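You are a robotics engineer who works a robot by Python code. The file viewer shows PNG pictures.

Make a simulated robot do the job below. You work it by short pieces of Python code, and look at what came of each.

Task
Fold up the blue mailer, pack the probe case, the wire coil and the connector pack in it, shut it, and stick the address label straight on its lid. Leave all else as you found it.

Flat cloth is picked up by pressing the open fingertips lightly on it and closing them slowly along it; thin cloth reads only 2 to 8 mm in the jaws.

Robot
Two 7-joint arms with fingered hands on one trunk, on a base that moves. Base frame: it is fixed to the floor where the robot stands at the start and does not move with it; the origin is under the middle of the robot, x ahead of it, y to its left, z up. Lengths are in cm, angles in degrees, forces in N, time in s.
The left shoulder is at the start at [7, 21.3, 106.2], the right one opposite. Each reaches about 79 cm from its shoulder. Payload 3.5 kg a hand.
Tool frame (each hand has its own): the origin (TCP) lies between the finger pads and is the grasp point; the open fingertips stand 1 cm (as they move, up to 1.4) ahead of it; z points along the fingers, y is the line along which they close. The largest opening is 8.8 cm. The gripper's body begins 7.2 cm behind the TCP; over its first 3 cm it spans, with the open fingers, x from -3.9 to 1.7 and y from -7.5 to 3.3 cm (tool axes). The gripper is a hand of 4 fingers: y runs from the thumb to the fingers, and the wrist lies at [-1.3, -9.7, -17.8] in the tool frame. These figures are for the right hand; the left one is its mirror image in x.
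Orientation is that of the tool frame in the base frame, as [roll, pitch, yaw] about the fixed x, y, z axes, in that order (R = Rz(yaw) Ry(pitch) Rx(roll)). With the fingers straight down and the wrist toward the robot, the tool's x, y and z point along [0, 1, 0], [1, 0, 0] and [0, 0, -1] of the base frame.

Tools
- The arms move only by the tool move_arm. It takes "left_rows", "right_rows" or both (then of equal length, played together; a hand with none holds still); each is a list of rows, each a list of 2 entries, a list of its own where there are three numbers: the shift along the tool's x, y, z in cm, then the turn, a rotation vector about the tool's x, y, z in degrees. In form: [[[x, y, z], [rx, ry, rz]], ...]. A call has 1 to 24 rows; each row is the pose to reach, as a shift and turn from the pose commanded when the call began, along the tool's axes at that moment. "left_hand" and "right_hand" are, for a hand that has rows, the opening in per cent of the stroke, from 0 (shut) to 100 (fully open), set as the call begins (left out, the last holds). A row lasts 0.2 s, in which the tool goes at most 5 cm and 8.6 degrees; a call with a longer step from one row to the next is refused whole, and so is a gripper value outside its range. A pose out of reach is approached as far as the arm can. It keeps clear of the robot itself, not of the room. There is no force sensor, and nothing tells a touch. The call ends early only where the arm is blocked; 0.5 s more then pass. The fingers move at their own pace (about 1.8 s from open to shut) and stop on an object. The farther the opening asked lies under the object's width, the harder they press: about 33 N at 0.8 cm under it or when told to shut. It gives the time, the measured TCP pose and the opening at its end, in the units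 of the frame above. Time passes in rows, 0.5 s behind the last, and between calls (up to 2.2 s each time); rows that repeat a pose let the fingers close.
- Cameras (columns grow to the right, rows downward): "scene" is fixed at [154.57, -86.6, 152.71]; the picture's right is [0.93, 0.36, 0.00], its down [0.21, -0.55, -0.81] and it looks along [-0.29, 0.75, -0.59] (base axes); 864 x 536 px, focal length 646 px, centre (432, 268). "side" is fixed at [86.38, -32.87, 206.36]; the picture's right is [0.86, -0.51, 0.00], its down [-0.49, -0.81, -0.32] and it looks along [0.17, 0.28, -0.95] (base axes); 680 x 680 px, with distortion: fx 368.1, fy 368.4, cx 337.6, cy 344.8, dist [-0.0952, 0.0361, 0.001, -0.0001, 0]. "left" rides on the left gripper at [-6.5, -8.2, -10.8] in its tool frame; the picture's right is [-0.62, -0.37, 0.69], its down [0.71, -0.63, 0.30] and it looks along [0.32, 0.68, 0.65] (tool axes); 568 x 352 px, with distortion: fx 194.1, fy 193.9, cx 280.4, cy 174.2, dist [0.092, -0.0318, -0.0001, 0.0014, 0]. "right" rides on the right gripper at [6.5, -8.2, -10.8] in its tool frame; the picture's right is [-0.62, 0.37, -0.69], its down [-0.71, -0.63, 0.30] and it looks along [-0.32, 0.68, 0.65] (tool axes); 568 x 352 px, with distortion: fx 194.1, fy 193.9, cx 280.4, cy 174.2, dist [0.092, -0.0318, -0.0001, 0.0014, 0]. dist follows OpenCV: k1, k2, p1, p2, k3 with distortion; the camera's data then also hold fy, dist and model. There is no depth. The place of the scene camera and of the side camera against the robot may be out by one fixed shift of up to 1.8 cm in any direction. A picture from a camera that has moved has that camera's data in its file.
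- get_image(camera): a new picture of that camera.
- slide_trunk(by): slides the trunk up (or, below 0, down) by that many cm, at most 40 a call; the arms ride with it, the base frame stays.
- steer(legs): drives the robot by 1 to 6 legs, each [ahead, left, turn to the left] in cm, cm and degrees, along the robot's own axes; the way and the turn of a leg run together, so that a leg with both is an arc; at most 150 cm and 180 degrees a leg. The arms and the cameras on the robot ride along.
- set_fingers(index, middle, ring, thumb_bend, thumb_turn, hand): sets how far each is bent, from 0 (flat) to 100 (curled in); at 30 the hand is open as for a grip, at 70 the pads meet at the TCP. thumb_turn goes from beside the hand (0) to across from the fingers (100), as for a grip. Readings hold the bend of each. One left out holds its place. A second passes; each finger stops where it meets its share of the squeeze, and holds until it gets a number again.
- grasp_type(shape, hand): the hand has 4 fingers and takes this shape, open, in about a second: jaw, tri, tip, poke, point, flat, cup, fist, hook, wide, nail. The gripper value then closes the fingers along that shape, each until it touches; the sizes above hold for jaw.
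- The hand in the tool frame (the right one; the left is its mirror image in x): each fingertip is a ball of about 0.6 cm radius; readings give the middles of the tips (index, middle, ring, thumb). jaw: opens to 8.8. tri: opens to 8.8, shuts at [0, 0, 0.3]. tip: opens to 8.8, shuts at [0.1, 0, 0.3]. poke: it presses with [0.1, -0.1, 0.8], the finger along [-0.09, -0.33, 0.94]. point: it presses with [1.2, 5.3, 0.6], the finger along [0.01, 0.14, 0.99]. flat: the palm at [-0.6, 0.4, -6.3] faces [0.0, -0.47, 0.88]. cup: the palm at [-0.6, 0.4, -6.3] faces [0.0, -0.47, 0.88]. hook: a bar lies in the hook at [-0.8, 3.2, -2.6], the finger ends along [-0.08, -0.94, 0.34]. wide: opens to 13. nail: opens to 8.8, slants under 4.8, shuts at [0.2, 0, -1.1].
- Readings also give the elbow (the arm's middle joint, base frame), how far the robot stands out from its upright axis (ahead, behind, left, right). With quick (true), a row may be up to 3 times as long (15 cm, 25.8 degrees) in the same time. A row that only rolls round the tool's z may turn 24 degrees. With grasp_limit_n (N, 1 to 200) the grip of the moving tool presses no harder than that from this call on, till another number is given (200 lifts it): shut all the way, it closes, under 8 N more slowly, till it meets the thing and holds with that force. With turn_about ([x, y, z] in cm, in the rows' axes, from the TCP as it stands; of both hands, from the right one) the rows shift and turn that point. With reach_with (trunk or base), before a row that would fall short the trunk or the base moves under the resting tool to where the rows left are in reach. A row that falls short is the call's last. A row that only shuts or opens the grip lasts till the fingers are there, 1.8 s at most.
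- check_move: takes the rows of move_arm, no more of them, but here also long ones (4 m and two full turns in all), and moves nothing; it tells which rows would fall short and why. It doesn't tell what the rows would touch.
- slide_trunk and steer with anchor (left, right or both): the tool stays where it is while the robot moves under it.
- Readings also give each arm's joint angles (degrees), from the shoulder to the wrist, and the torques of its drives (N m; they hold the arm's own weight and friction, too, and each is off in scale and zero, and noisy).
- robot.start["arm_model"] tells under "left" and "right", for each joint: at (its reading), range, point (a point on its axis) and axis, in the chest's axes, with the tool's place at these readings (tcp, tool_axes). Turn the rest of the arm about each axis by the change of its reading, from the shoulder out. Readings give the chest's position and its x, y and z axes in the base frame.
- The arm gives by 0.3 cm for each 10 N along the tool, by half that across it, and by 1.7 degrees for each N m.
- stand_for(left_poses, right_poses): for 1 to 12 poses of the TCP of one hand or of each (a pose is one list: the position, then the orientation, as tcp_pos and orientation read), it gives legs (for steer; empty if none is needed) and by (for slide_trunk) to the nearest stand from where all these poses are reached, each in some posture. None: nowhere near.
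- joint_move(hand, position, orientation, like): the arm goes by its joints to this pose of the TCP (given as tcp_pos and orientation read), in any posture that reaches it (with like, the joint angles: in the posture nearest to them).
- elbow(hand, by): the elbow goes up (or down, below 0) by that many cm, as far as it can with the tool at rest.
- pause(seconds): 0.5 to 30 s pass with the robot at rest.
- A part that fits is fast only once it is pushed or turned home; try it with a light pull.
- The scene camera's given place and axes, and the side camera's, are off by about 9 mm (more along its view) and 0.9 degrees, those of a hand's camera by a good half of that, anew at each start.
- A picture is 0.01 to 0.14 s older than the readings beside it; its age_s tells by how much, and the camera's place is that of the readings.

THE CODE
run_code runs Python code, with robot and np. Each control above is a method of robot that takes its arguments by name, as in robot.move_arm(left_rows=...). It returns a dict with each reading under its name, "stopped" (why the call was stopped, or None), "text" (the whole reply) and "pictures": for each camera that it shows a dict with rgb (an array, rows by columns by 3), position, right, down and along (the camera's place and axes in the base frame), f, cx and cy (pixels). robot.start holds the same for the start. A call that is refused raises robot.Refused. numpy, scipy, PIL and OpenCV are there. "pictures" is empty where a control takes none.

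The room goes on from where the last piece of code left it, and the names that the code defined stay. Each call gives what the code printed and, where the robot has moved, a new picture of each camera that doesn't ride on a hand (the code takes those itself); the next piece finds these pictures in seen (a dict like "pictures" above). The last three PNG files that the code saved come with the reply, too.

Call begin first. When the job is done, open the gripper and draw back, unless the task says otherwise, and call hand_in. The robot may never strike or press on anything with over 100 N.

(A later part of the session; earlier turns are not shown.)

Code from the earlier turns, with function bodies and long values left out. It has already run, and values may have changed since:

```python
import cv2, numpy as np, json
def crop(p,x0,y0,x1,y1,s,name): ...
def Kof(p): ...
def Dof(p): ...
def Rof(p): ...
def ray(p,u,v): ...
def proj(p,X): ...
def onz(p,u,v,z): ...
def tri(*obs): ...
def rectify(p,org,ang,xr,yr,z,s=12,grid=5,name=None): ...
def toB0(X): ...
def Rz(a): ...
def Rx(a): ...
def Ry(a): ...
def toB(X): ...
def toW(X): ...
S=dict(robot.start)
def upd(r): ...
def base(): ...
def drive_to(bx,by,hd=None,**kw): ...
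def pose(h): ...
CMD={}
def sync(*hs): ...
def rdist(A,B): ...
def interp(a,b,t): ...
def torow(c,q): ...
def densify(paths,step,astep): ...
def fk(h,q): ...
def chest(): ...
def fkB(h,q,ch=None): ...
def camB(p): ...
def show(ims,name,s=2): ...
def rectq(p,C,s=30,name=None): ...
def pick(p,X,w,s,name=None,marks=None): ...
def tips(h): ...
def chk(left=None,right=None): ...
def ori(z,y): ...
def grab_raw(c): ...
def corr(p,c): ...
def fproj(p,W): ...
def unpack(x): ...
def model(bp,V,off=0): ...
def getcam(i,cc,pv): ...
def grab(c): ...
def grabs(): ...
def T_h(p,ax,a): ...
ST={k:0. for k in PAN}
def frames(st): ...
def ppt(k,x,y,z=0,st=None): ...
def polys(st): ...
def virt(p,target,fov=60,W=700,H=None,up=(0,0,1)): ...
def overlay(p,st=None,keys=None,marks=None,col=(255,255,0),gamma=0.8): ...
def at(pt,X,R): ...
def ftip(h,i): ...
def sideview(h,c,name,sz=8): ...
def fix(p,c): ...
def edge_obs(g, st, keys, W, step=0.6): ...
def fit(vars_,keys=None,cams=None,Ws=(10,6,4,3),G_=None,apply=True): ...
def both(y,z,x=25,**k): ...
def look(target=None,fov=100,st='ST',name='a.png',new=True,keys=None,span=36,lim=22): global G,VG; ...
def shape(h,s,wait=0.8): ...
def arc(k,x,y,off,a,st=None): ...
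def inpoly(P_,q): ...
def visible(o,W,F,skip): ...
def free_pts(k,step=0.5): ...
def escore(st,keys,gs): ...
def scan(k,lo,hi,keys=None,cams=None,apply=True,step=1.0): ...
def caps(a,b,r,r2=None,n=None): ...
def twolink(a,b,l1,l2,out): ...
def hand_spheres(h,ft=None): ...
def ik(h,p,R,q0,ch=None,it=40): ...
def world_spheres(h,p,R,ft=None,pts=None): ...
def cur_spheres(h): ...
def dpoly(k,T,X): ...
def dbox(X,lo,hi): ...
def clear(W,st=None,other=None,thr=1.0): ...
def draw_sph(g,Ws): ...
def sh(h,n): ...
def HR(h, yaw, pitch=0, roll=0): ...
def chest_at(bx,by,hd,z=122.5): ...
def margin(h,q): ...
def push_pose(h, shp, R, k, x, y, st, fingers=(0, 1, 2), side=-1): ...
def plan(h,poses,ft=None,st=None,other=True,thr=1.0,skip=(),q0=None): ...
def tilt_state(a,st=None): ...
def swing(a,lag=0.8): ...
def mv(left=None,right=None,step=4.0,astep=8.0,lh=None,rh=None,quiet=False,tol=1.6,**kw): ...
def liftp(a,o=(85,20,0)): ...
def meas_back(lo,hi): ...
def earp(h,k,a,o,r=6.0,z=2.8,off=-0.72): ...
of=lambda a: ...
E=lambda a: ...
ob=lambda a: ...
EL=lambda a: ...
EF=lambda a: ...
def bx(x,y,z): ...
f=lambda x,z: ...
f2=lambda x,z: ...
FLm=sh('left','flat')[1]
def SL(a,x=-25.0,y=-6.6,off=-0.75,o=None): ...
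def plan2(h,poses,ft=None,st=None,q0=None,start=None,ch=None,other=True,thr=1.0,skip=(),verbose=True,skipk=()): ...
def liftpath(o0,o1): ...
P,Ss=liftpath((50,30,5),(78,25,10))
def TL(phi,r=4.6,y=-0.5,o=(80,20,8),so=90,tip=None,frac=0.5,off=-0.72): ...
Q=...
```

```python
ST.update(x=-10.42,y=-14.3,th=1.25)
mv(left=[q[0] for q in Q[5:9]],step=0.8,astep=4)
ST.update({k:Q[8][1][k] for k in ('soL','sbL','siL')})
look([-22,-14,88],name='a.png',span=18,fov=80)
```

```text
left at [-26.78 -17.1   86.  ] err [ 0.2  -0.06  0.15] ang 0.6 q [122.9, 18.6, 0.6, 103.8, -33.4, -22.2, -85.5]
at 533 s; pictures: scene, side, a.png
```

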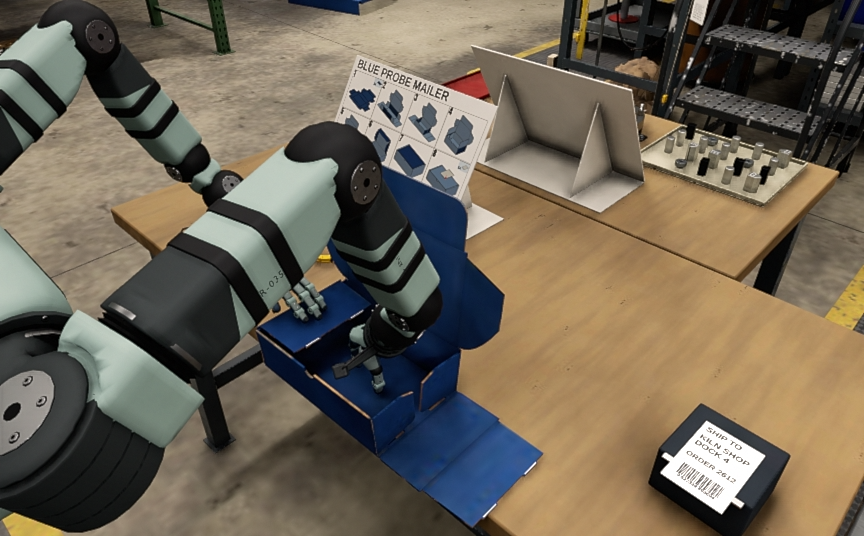

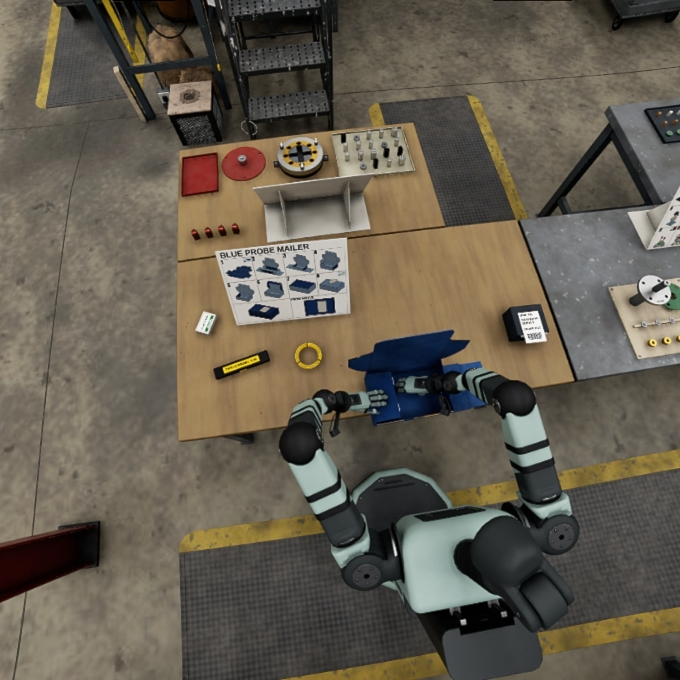

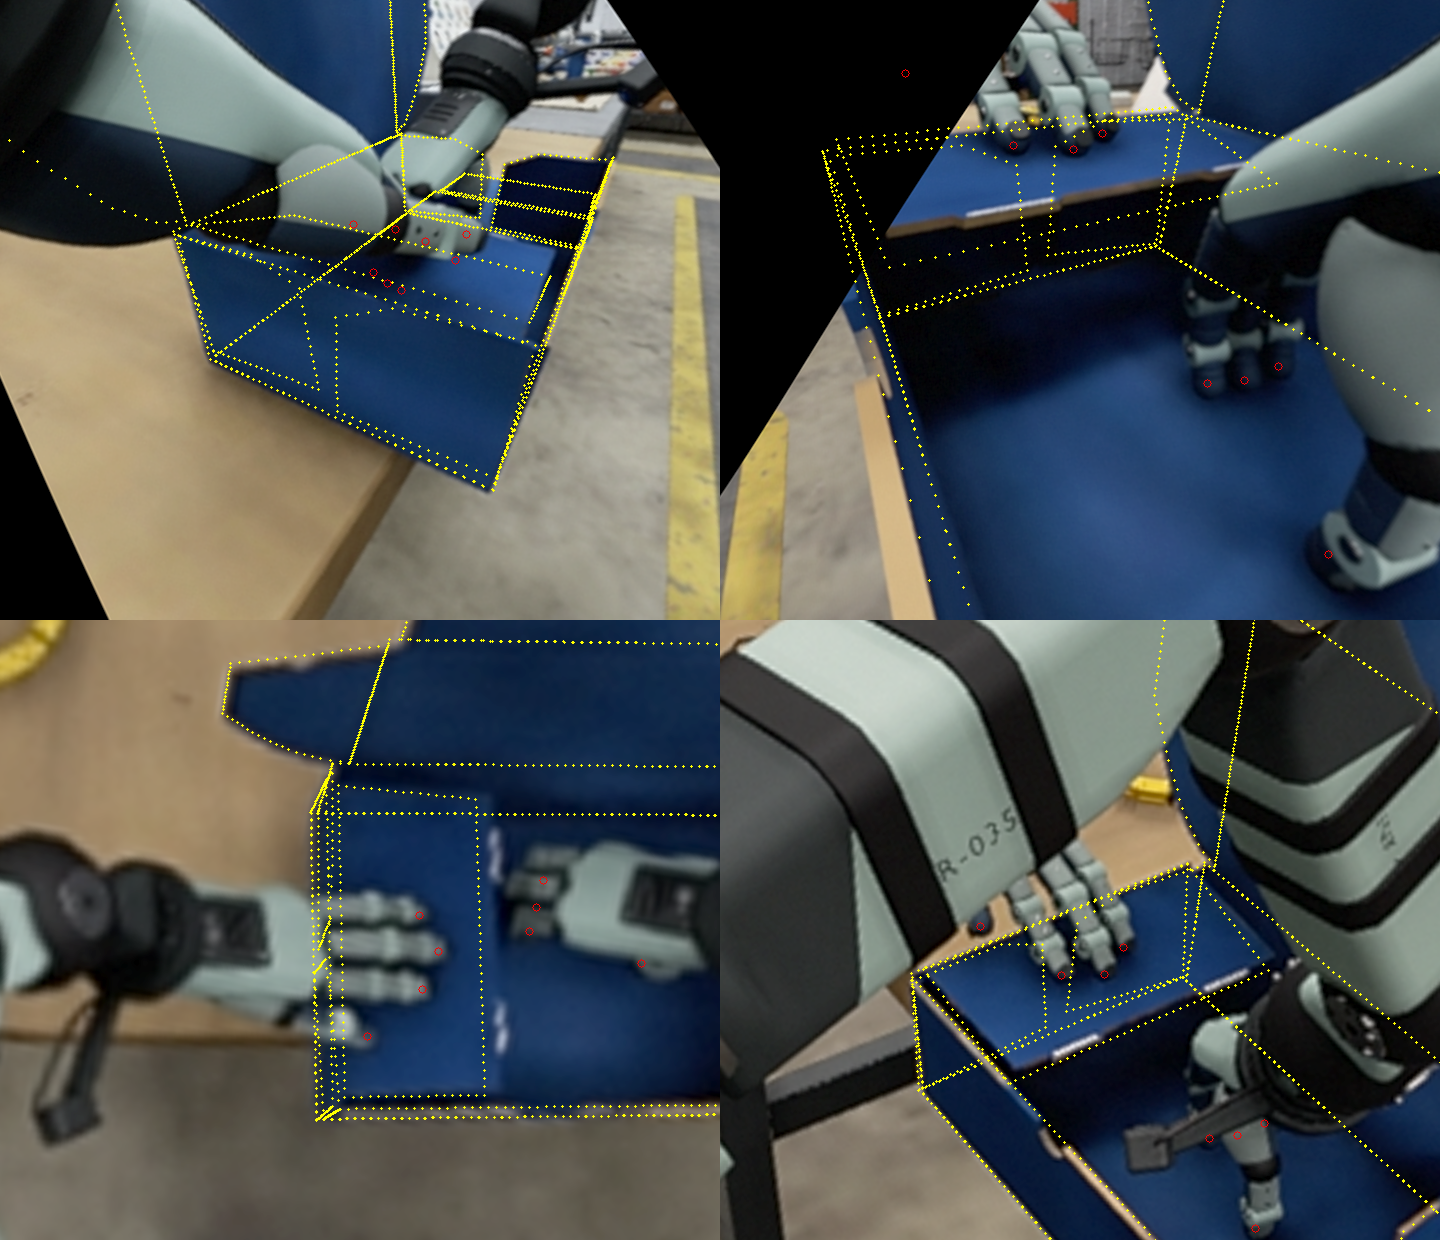

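```python
print(tips('left'), S['left_fingertips'])
mv(left=[Q[i][0] for i in (7,6,5,4,3)],step=1.2,astep=4)
p,R=CMD['left']
mv(left=[(p+[-4,0,0.8],R),(p+[-9,0,3],R)],step=1.5)
ST.update(soL=55,sbL=55,siL=0)
shape('left','jaw')
G=grabs(); scan('soL',30,90); scan('sbL',10,100,keys=['siL'])
look([-24,-14,87],name='a.png',span=18,fov=80,new=False)
```

```text
[[-18.98 -16.99  88.52]
 [-18.14 -15.05  88.34]
 [-19.12 -13.29  88.56]
 [-21.97 -19.67  90.61]] [[-0.97, 7.93, -1.82], [0.87, 8.99, -1.67], [2.71, 8.25, -2.07], [-3.41, 4.82, -4.02]]
left at [-29.63 -16.94  89.05] err [-0.02  0.08 -0.  ] ang 0.4 q [123.2, 30.4, -1.5, 101.3, -42.6, -31.5, -88.9]
left at [-38.84 -16.95  92.03] err [-0.23  0.08 -0.02] ang 0.2 q [129.1, 39.1, -9.7, 93.8, -47.0, -46.3, -87.1]
scan soL [(63.0, 102), (90.0, 63), (37.0, 36)] med 33
scan sbL [(49.0, 91), (54.0, 89), (22.0, 63)] med 34
at 538 s; pictures: scene, side, a.png
```

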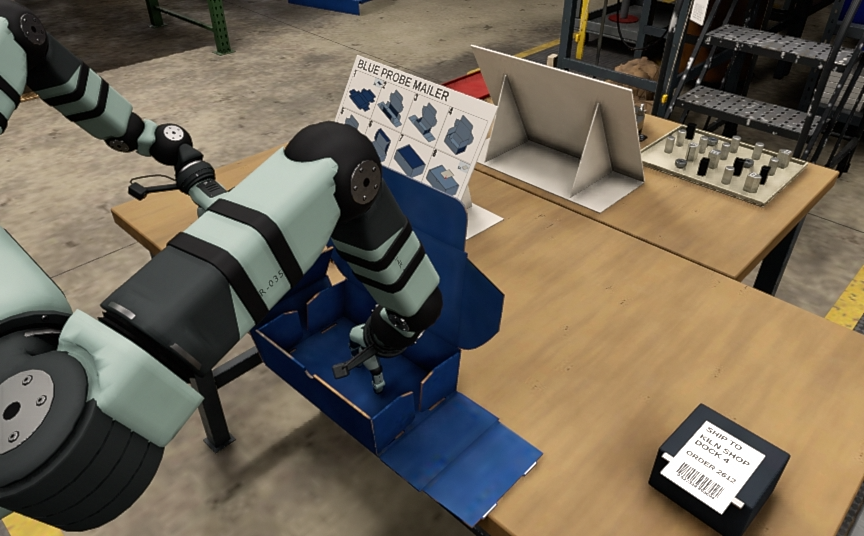

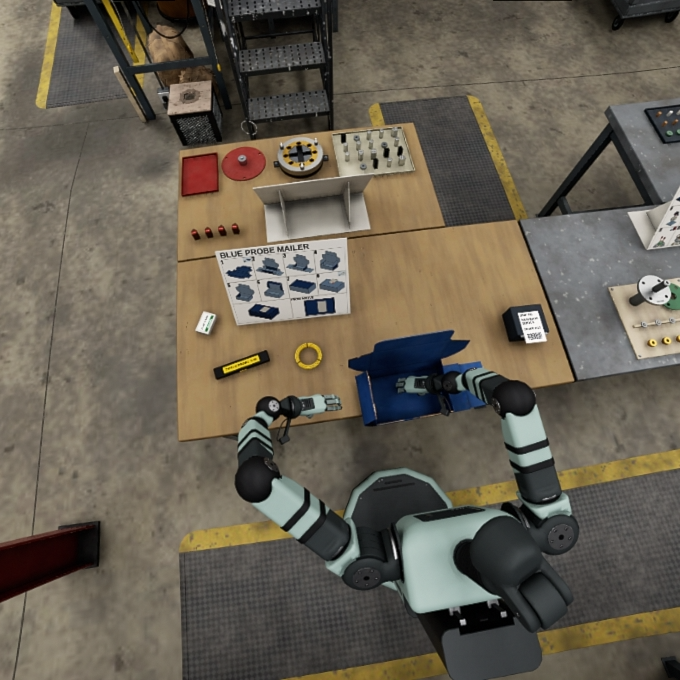

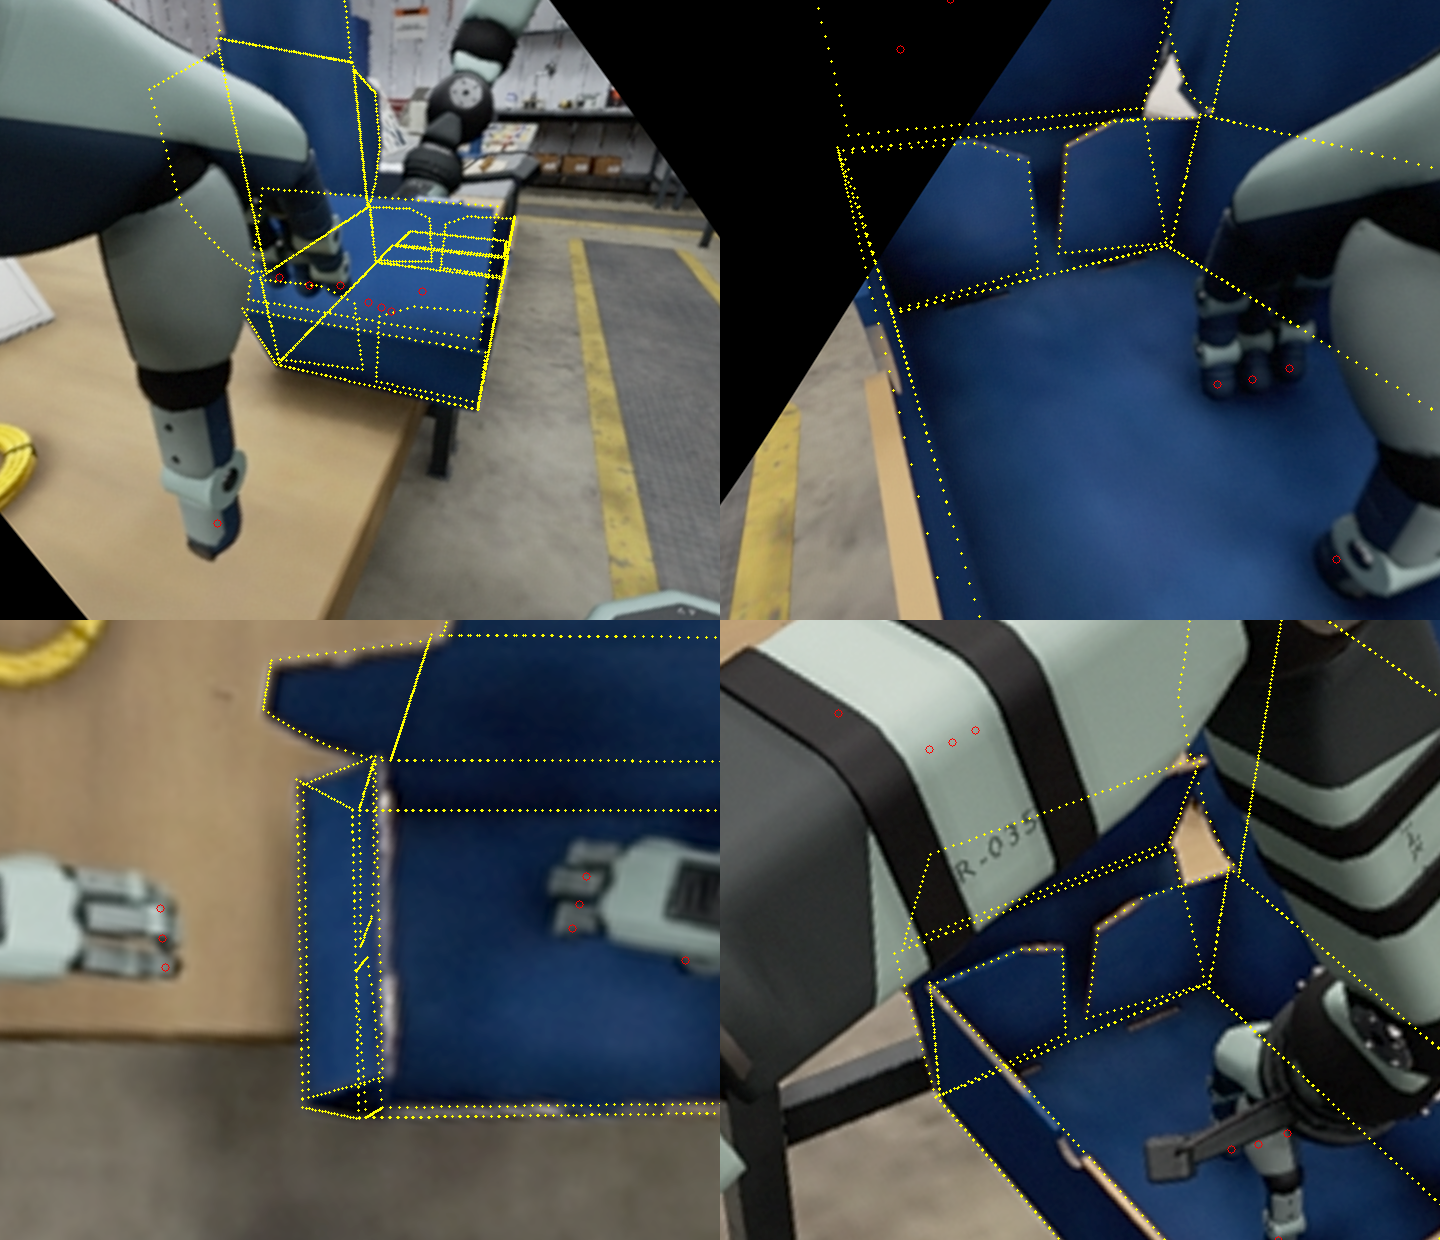

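```python
def roll_pose(h,phi,so=90,rf=4.8,rt=4.4,gap=0.0,y=0.0,op=None,pitch=None,yaw=88,dz=-0.15):
    K='L' if h=='left' else 'R'; sg=-1 if h=='left' else 1
    s=dict(ST); s['so'+K]=so; s['sb'+K]=min(phi,90)*0.9 if phi<170 else 90; s['si'+K]=phi-s['sb'+K]
    Pf=ppt('si'+K,sg*(21.55+rf),y,-0.72,s)+[0,0,dz]; Pt=ppt('so'+K,sg*(20.85-rt),y,-0.72-gap,s)+[0,0,dz]
    d=np.linalg.norm(Pf-Pt)
    if op is None: op=np.clip((d-1.3)/8.7*100,0,100)
    if pitch is None: pitch=np.degrees(np.arcsin((Pf-Pt)[2]/d))
    ft=sh(h,'shut')+(sh(h,'jaw')-sh(h,'shut'))*op/100
    return at(ft[1],Pf,Rz(ST['th'])@HR(h,yaw,pitch,0)),s,ft,op,pitch
J=[roll_pose('left',30,so=62,op=90,pitch=26),roll_pose('left',53,so=63,op=90,pitch=26),roll_pose('left',55,so=78,op=90,pitch=28),roll_pose('left',60,so=90,op=90,pitch=30),roll_pose('left',75,op=90,pitch=32)]
J+=[roll_pose('left',p,gap=g,rt=rt) for p,g,rt in ((90,0.8,3.6),(105,0.3,3.9),(120,0.05,4.2),(135,0,4.4),(150,0,4.6),(162,0,4.7),(172,0,4.8),(180,0,4.8))]
print([(round(j[3]),round(j[4])) for j in J])
plan2('left',[j[0] for j in J],ft=[j[2] for j in J],st=[j[1] for j in J],thr=0.6)
chk(left=[j[0] for j in J])
```

```text
[(90, 26), (90, 26), (90, 28), (90, 30), (90, 32), (80, 32), (70, 28), (60, 23), (49, 17), (37, 12), (27, 7), (17, 3), (10, 0)]
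0 [-31.9 -15.8  90.8] e0.0 m33 [118, 38, 2, 92, -51, -41, -89] [(0.0, 'middle', 'siL'), (0.1, 'index', 'siL'), (0.2, 'ring', 'siL')]
1 [-29.5 -15.8  90.7] e0.0 m34 [118, 36, 3, 95, -50, -37, -89] [(0.0, 'index', 'siL'), (-0.0, 'middle', 'siL'), (0.2, 'ring', 'siL')]
2 [-26.1 -15.7  90.5] e0.0 m34 [116, 33, 7, 96, -49, -33, -89] [(-0.1, 'middle', 'siL'), (-0.0, 'index', 'siL'), (0.2, 'ring', 'siL')]
3 [-23.2 -15.6  89.4] e0.0 m34 [111, 31, 10, 95, -50, -30, -89] [(-0.1, 'middle', 'siL'), (-0.0, 'index', 'siL'), (0.2, 'ring', 'siL')]
4 [-22.4 -15.6  88. ] e0.0 m32 [107, 31, 12, 93, -51, -30, -90] [(-0.1, 'index', 'siL'), (-0.1, 'middle', 'siL'), (0.2, 'ring', 'siL')]
5 [-21.7 -15.6  86.8] e0.0 m32 [104, 30, 14, 91, -52, -29, -90] [(-0.1, 'index', 'siL'), (-0.1, 'middle', 'siL'), (0.1, 'ring', 'siL')]
6 [-21.4 -15.6  86.1] e0.0 m35 [106, 27, 12, 93, -48, -26, -90] [(-0.1, 'index', 'siL'), (-0.1, 'middle', 'siL'), (0.1, 'ring', 'siL'), (0.3, 'thumb', 'efL'), (0.4, 'thumb', 'soL')]
7 [-21.4 -15.5  85.3] e0.0 m39 [109, 25, 11, 94, -45, -24, -90] [(-0.1, 'index', 'siL'), (-0.1, 'middle', 'siL'), (0.0, 'ring', 'siL'), (0.1, 'thumb', 'efL'), (0.1, 'thumb', 'soL')]
8 [-21.6 -15.5  84.7] e0.0 m43 [112, 21, 9, 96, -40, -21, -90] [(-0.1, 'index', 'siL'), (-0.1, 'middle', 'siL'), (0.0, 'ring', 'siL'), (-0.0, 'thumb', 'efL'), (0.0, 'thumb', 'soL')]
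9 [-22.  -15.5  84.1] e0.0 m40 [114, 18, 8, 97, -36, -20, -88] [(-0.1, 'middle', 'siL'), (-0.0, 'index', 'siL'), (-0.0, 'ring', 'siL'), (-0.0, 'thumb', 'efL'), (0.0, 'thumb', 'soL')]
10 [-22.4 -15.5  83.8] e0.0 m38 [115, 15, 7, 98, -33, -19, -87] [(-0.0, 'index', 'siL'), (-0.0, 'middle', 'siL'), (-0.0, 'ring', 'siL'), (-0.0, 'thumb', 'efL'), (-0.0, 'thumb', 'soL')]
11 [-22.8 -15.5  83.5] e0.0 m35 [117, 13, 6, 98, -30, -18, -86] [(0.0, 'index', 'siL'), (-0.0, 'middle', 'siL'), (-0.0, 'ring', 'siL'), (-0.0, 'thumb', 'efL'), (-0.0, 'thumb', 'soL')]
12 [-23.1 -15.5  83.4] e0.0 m33 [118, 11, 6, 99, -28, -18, -85] [(0.0, 'middle', 'siL'), (-0.0, 'ring', 'siL'), (-0.0, 'thumb', 'efL'), (-0.0, 'thumb', 'soL'), (0.1, 'index', 'siL')]
every row is in reach
left fingertips at the last pose, as now bent (base frame): [[109.6, -22.3, 83.2], [110.1, -21.0, 83.1], [110.7, -19.7, 83.5], [100.4, -18.6, 83.4]]
at 538 s; pictures: scene, side
```

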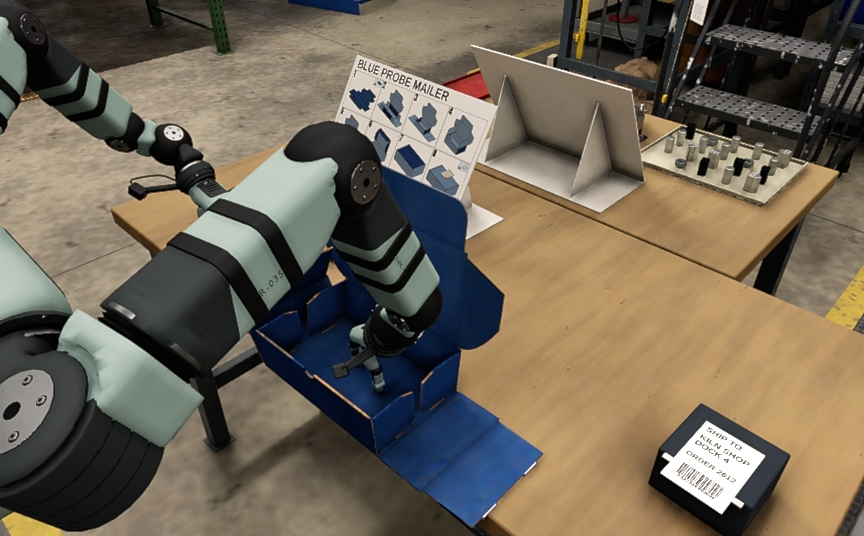

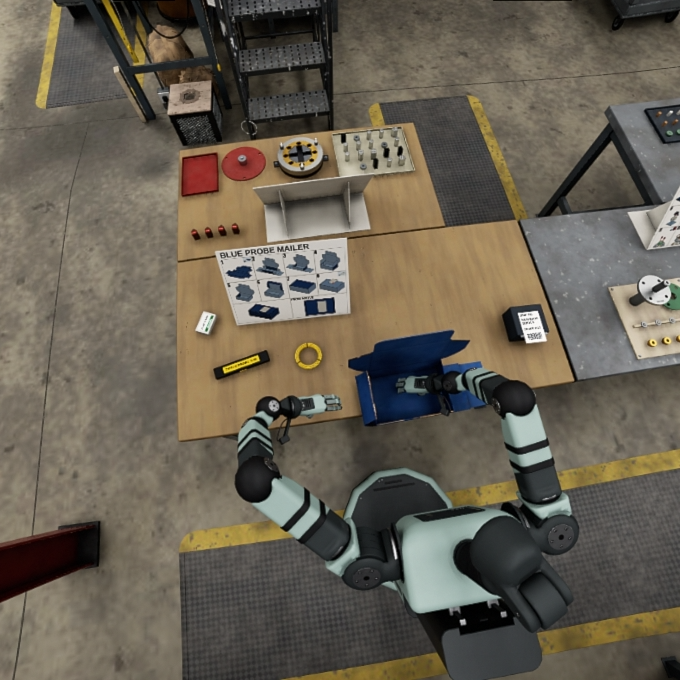

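```python
mv(left=J[0][0],lh=90,step=2)
mv(left=[j[0] for j in J[1:5]],step=0.9,astep=4)
for j in J[5:9]:
    mv(left=[j[0]],step=0.6,astep=3,lh=float(j[3]),quiet=True)
    print(round(j[3]),tips('left')[[1,3]].round(2).tolist(), np.round(pose('left')[0]-CMD['left'][0],2))
ST.update({k:J[8][1][k] for k in ('soL','sbL','siL')})
look([-22,-14,86],name='a.png',span=18,fov=80)
```

```text
left at [-31.94 -15.89  90.67] err [-0.02 -0.07 -0.17] ang 0.2 q [119.3, 39.7, 2.6, 93.8, -48.1, -41.5, -90.7]
left at [-22.62 -15.66  88.05] err [-0.18 -0.06  0.06] ang 0.4 q [107.2, 32.5, 13.3, 94.0, -49.7, -29.8, -91.6]
80 [[-18.24, -14.29, 88.62], [-24.84, -15.63, 84.43]] [-0.15  0.15 -0.  ]
70 [[-17.89, -14.32, 87.76], [-24.36, -15.77, 84.03]] [-0.07  0.09  0.07]
60 [[-18.04, -14.46, 86.48], [-24.25, -15.7, 83.79]] [-0.03 -0.05  0.02]
49 [[-18.71, -14.47, 85.27], [-24.21, -15.65, 83.74]] [-0.07  0.    0.11]
at 548 s; pictures: scene, side, a.png
```

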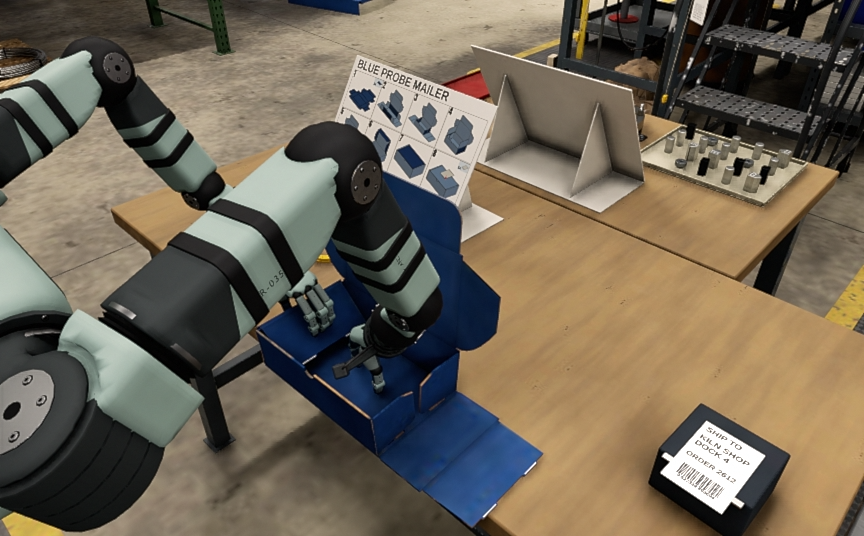

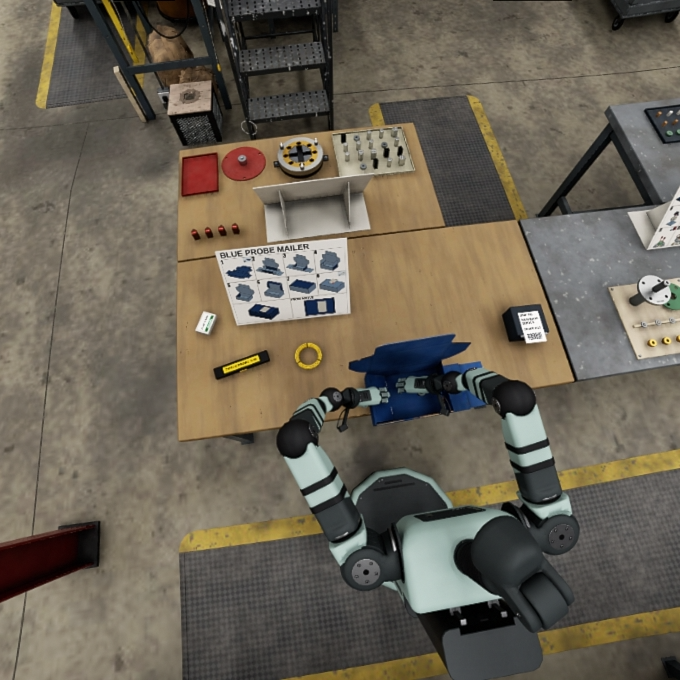

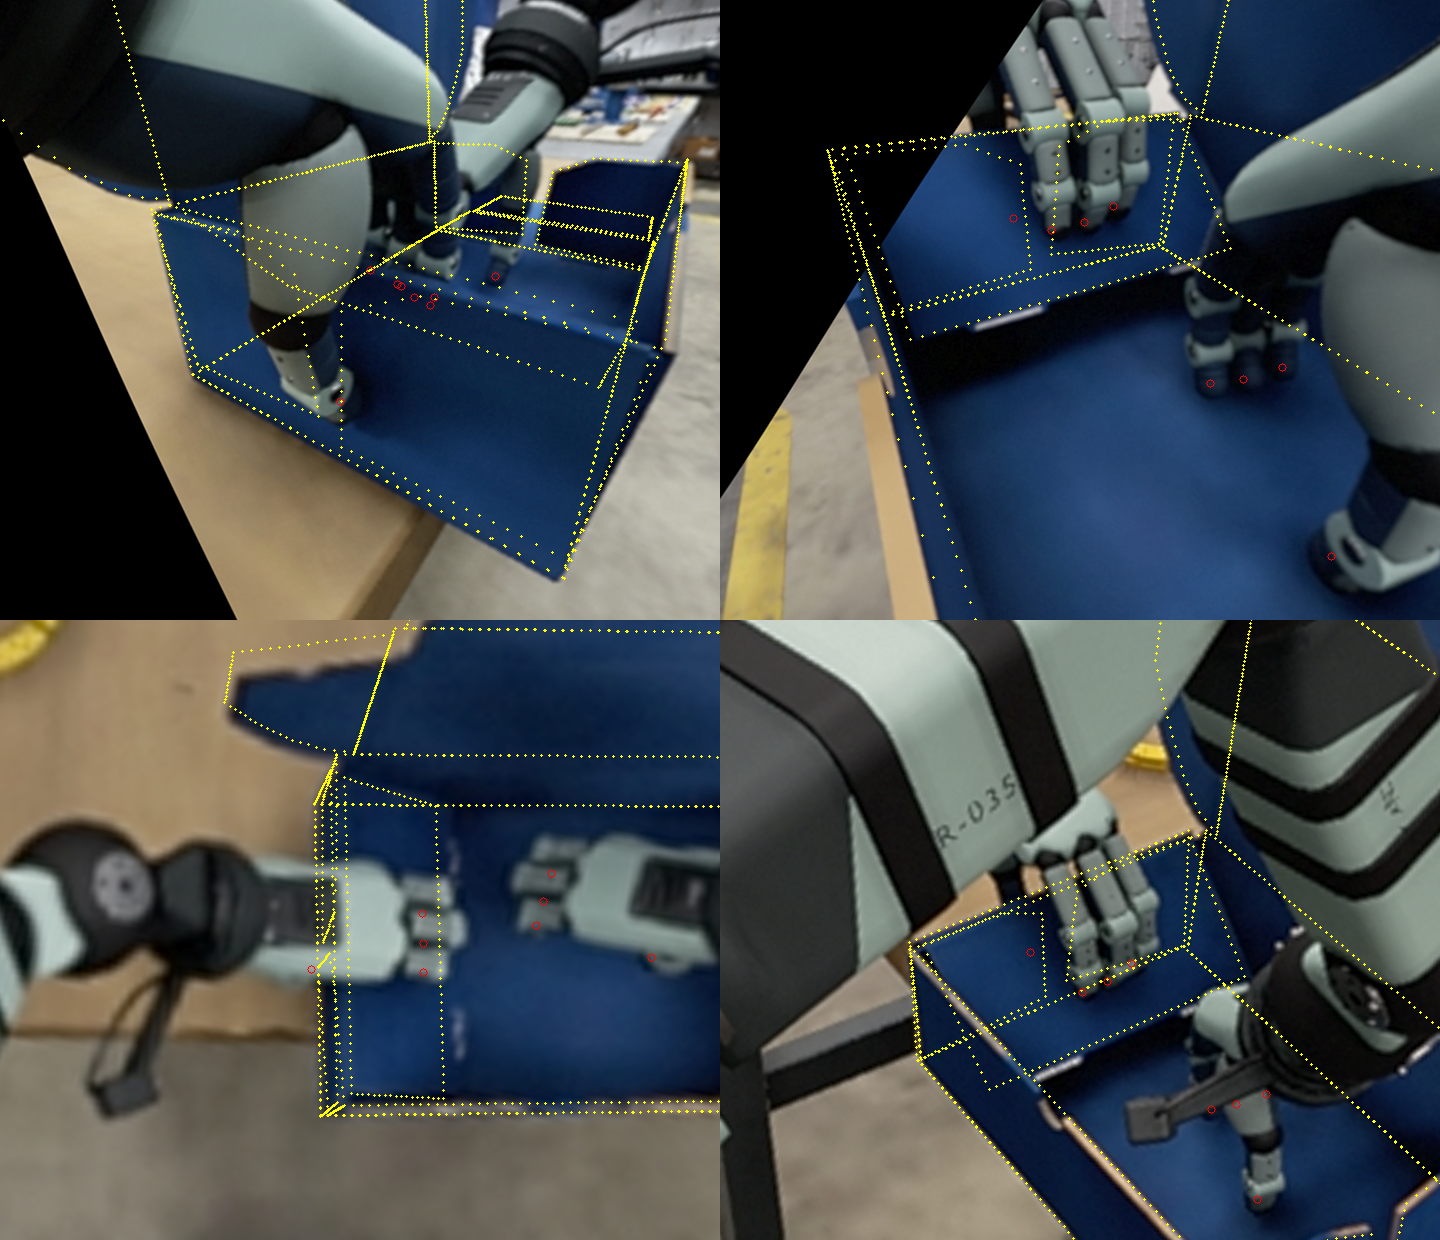

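```python
ST['back']=87.5
for j in J[9:]:
    mv(left=[j[0]],step=0.4,astep=3,lh=float(j[3]),quiet=True)
    print(round(j[3]),tips('left')[[1,3]].round(2).tolist(), np.round(pose('left')[0]-CMD['left'][0],2), [ (k,S[k]) for k in S if k.startswith('left') and 'open' in k])
ST.update({k:J[-1][1][k] for k in ('soL','sbL','siL')})
look([-22,-14,84],name='a.png',span=18,fov=70)
```

```text
37 [[-19.57, -14.44, 84.55], [-24.15, -15.66, 83.65]] [0.04 0.09 0.21] []
27 [[-20.8, -14.48, 83.9], [-23.9, -15.69, 83.56]] [-0.11  0.01  0.06] []
17 [[-20.88, -14.55, 83.78], [-23.93, -15.68, 83.66]] [0.24 0.01 0.33] []
10 [[-20.78, -14.48, 83.61], [-23.95, -15.66, 83.72]] [0.54 0.03 0.41] []
at 551 s; pictures: scene, side, a.png
```

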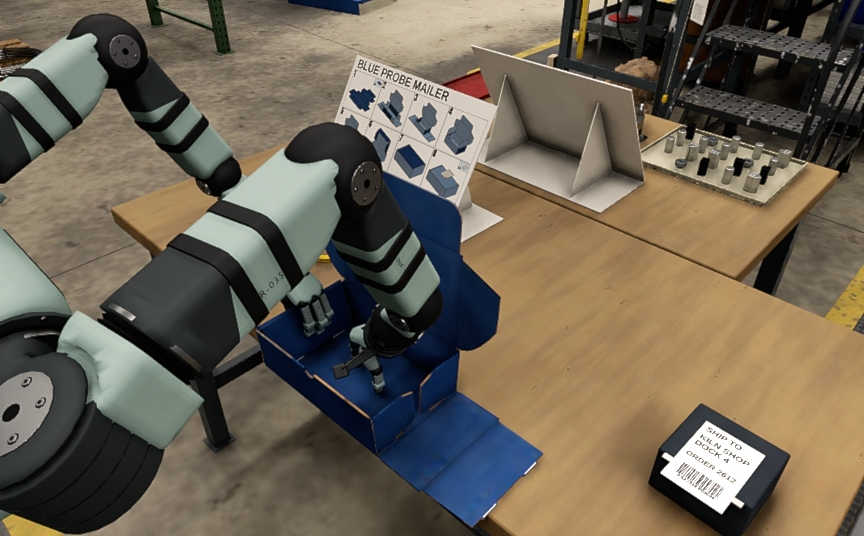

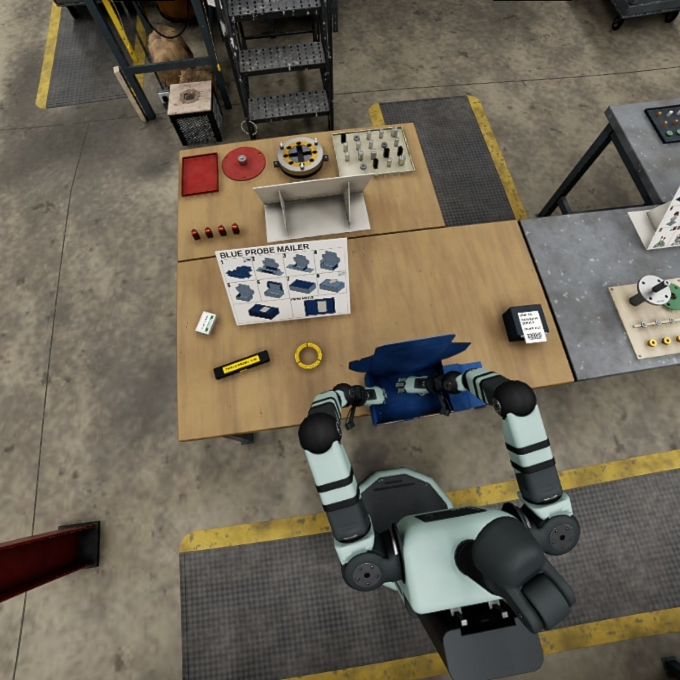

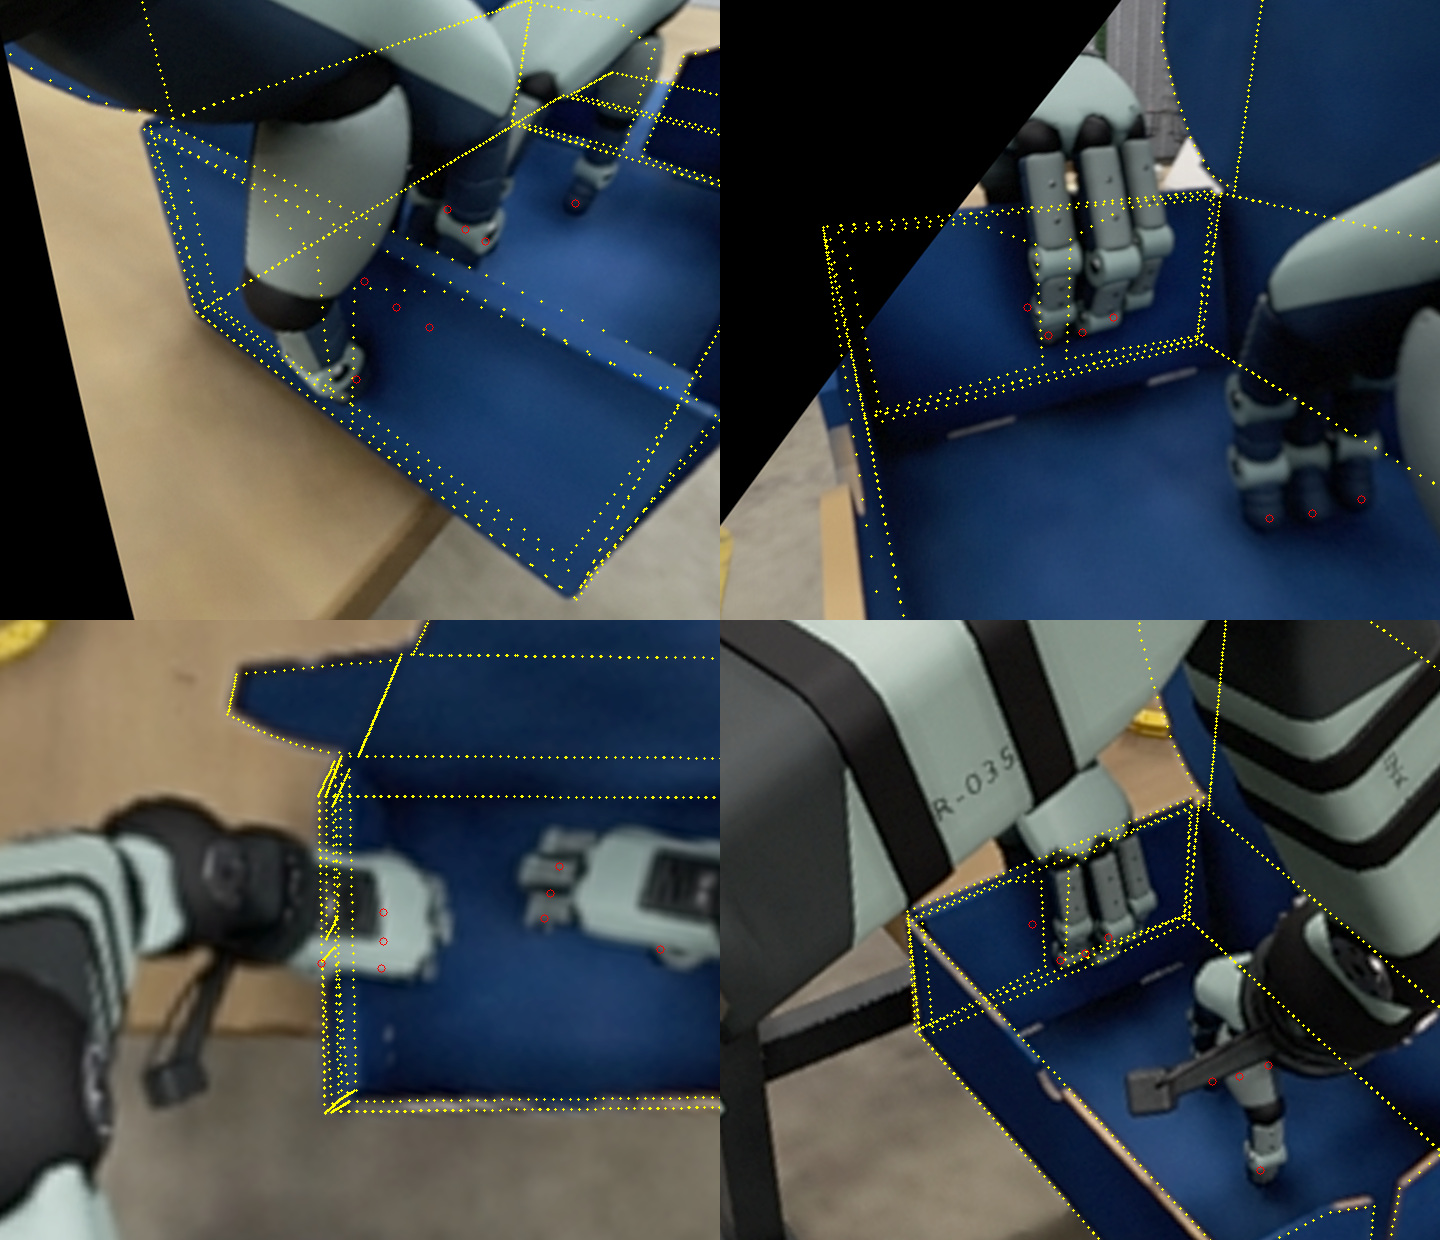

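```python
print([k for k in S if k.startswith('left')])
j=roll_pose('left',155,rf=4.9,rt=4.8,gap=-0.1)
mv(left=[j[0]],step=0.4,astep=3,lh=float(j[3])+2,grasp_limit_n=200)
j=roll_pose('left',156,rf=5.8,rt=5.7,gap=-0.15); print(j[3],j[4])
plan2('left',[j[0]],ft=j[2],st=[j[1]],thr=1.0)
mv(left=[j[0]],step=0.4,astep=3,lh=float(j[3])+2)
print(tips('left').round(2), S['left_fingertips'])
look([-22,-14,84],name='a.png',span=18,fov=70)
```

```text
['left_tcp_pos', 'left_orientation', 'left_gripper_width', 'left_shape', 'left_bend', 'left_fingertips', 'left_joint angles', 'left_joint torques', 'left_elbow', 'left hand out of reach, approached as far as the arm can', "left joints allow a turn about the tool's z of"]
left at [-22.24 -15.4   83.81] err [-0.1   0.12 -0.03] ang 0.5 q [114.4, 18.1, 7.7, 98.0, -35.2, -19.1, -89.6]
35.09264941469266 10.640703661212141
0 [-22.  -15.5  83. ] e0.0 m40 [112, 18, 8, 96, -35, -19, -89] [(-0.2, 'thumb', 'efL'), (-0.2, 'thumb', 'soL'), (-0.0, 'index', 'siL'), (-0.0, 'middle', 'siL'), (-0.0, 'ring', 'siL')]
left at [-22.1  -15.54  83.02] err [-0.13 -0.01  0.07] ang 0.3 q [112.7, 17.8, 8.0, 97.1, -35.3, -18.4, -89.7]
[[-19.99 -15.89  83.12]
 [-19.85 -14.58  83.31]
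 [-20.13 -13.12  83.47]
 [-24.14 -15.68  82.42]] [[-0.47, 2.07, 0.29], [0.83, 2.31, 0.15], [2.3, 2.15, -0.04], [-0.03, -2.12, 0.21]]
at 553 s; pictures: scene, side, a.png
```

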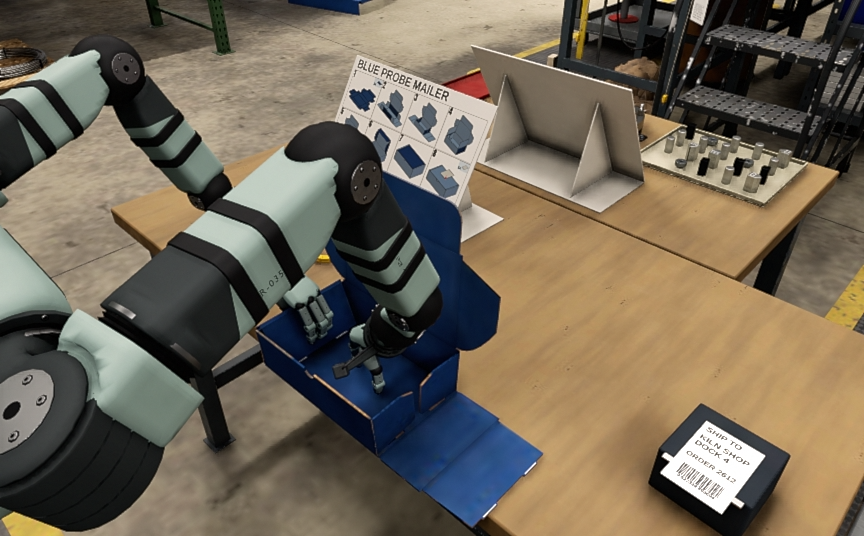

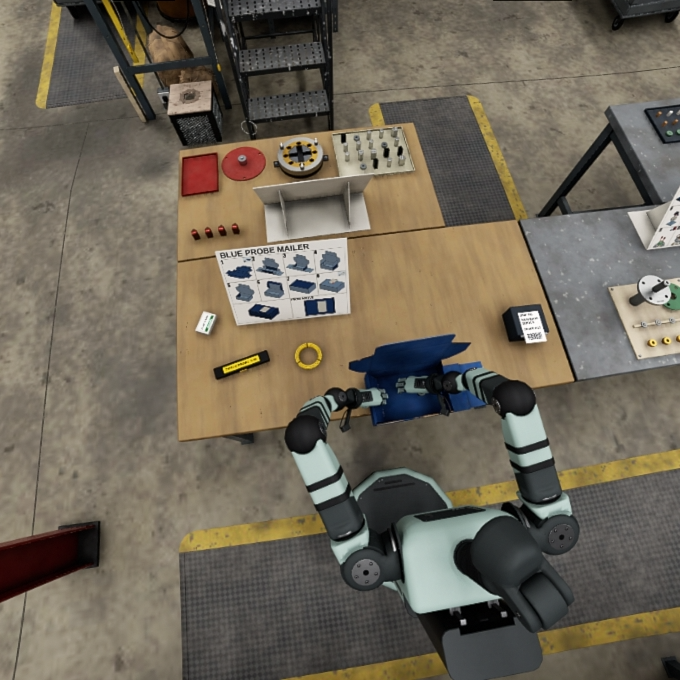

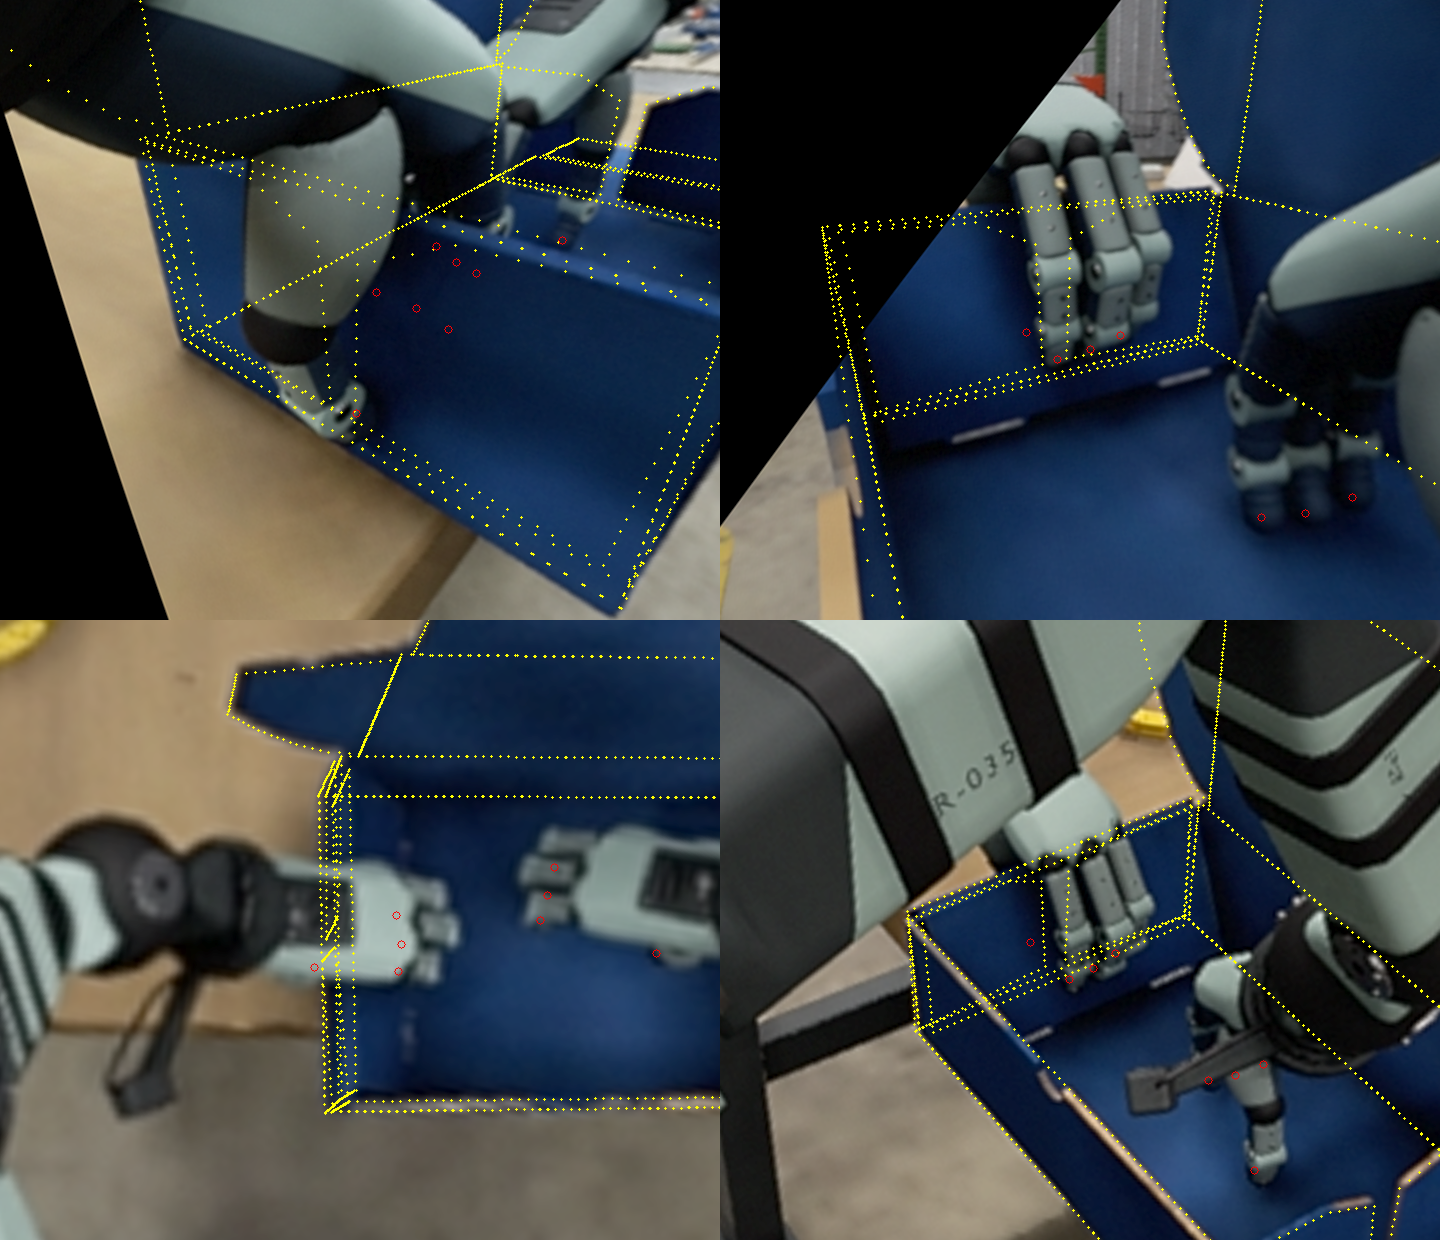

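```python
j=roll_pose('left',171,rf=5.6,rt=5.6,gap=-0.15); print(j[0][0],j[3],j[4])
mv(left=[j[0]]*6,step=0.3,astep=3,lh=0)
print(tips('left').round(2), S['left_gripper_width'])
look([-22,-14,84],name='a.png',span=18,fov=70)
```

```text
[-22.63 -15.52  82.74] 17.964742528388847 3.6363576262475994
left at [-22.89 -15.63  82.57] err [-0.26 -0.12 -0.17] ang 0.1 q [115.9, 13.4, 6.5, 98.7, -30.3, -17.1, -87.4]
[[-22.03 -15.91  82.44]
 [-21.95 -14.56  82.38]
 [-21.86 -13.32  82.77]
 [-23.68 -15.56  82.5 ]] 1.06
at 555 s; pictures: scene, side, a.png
```

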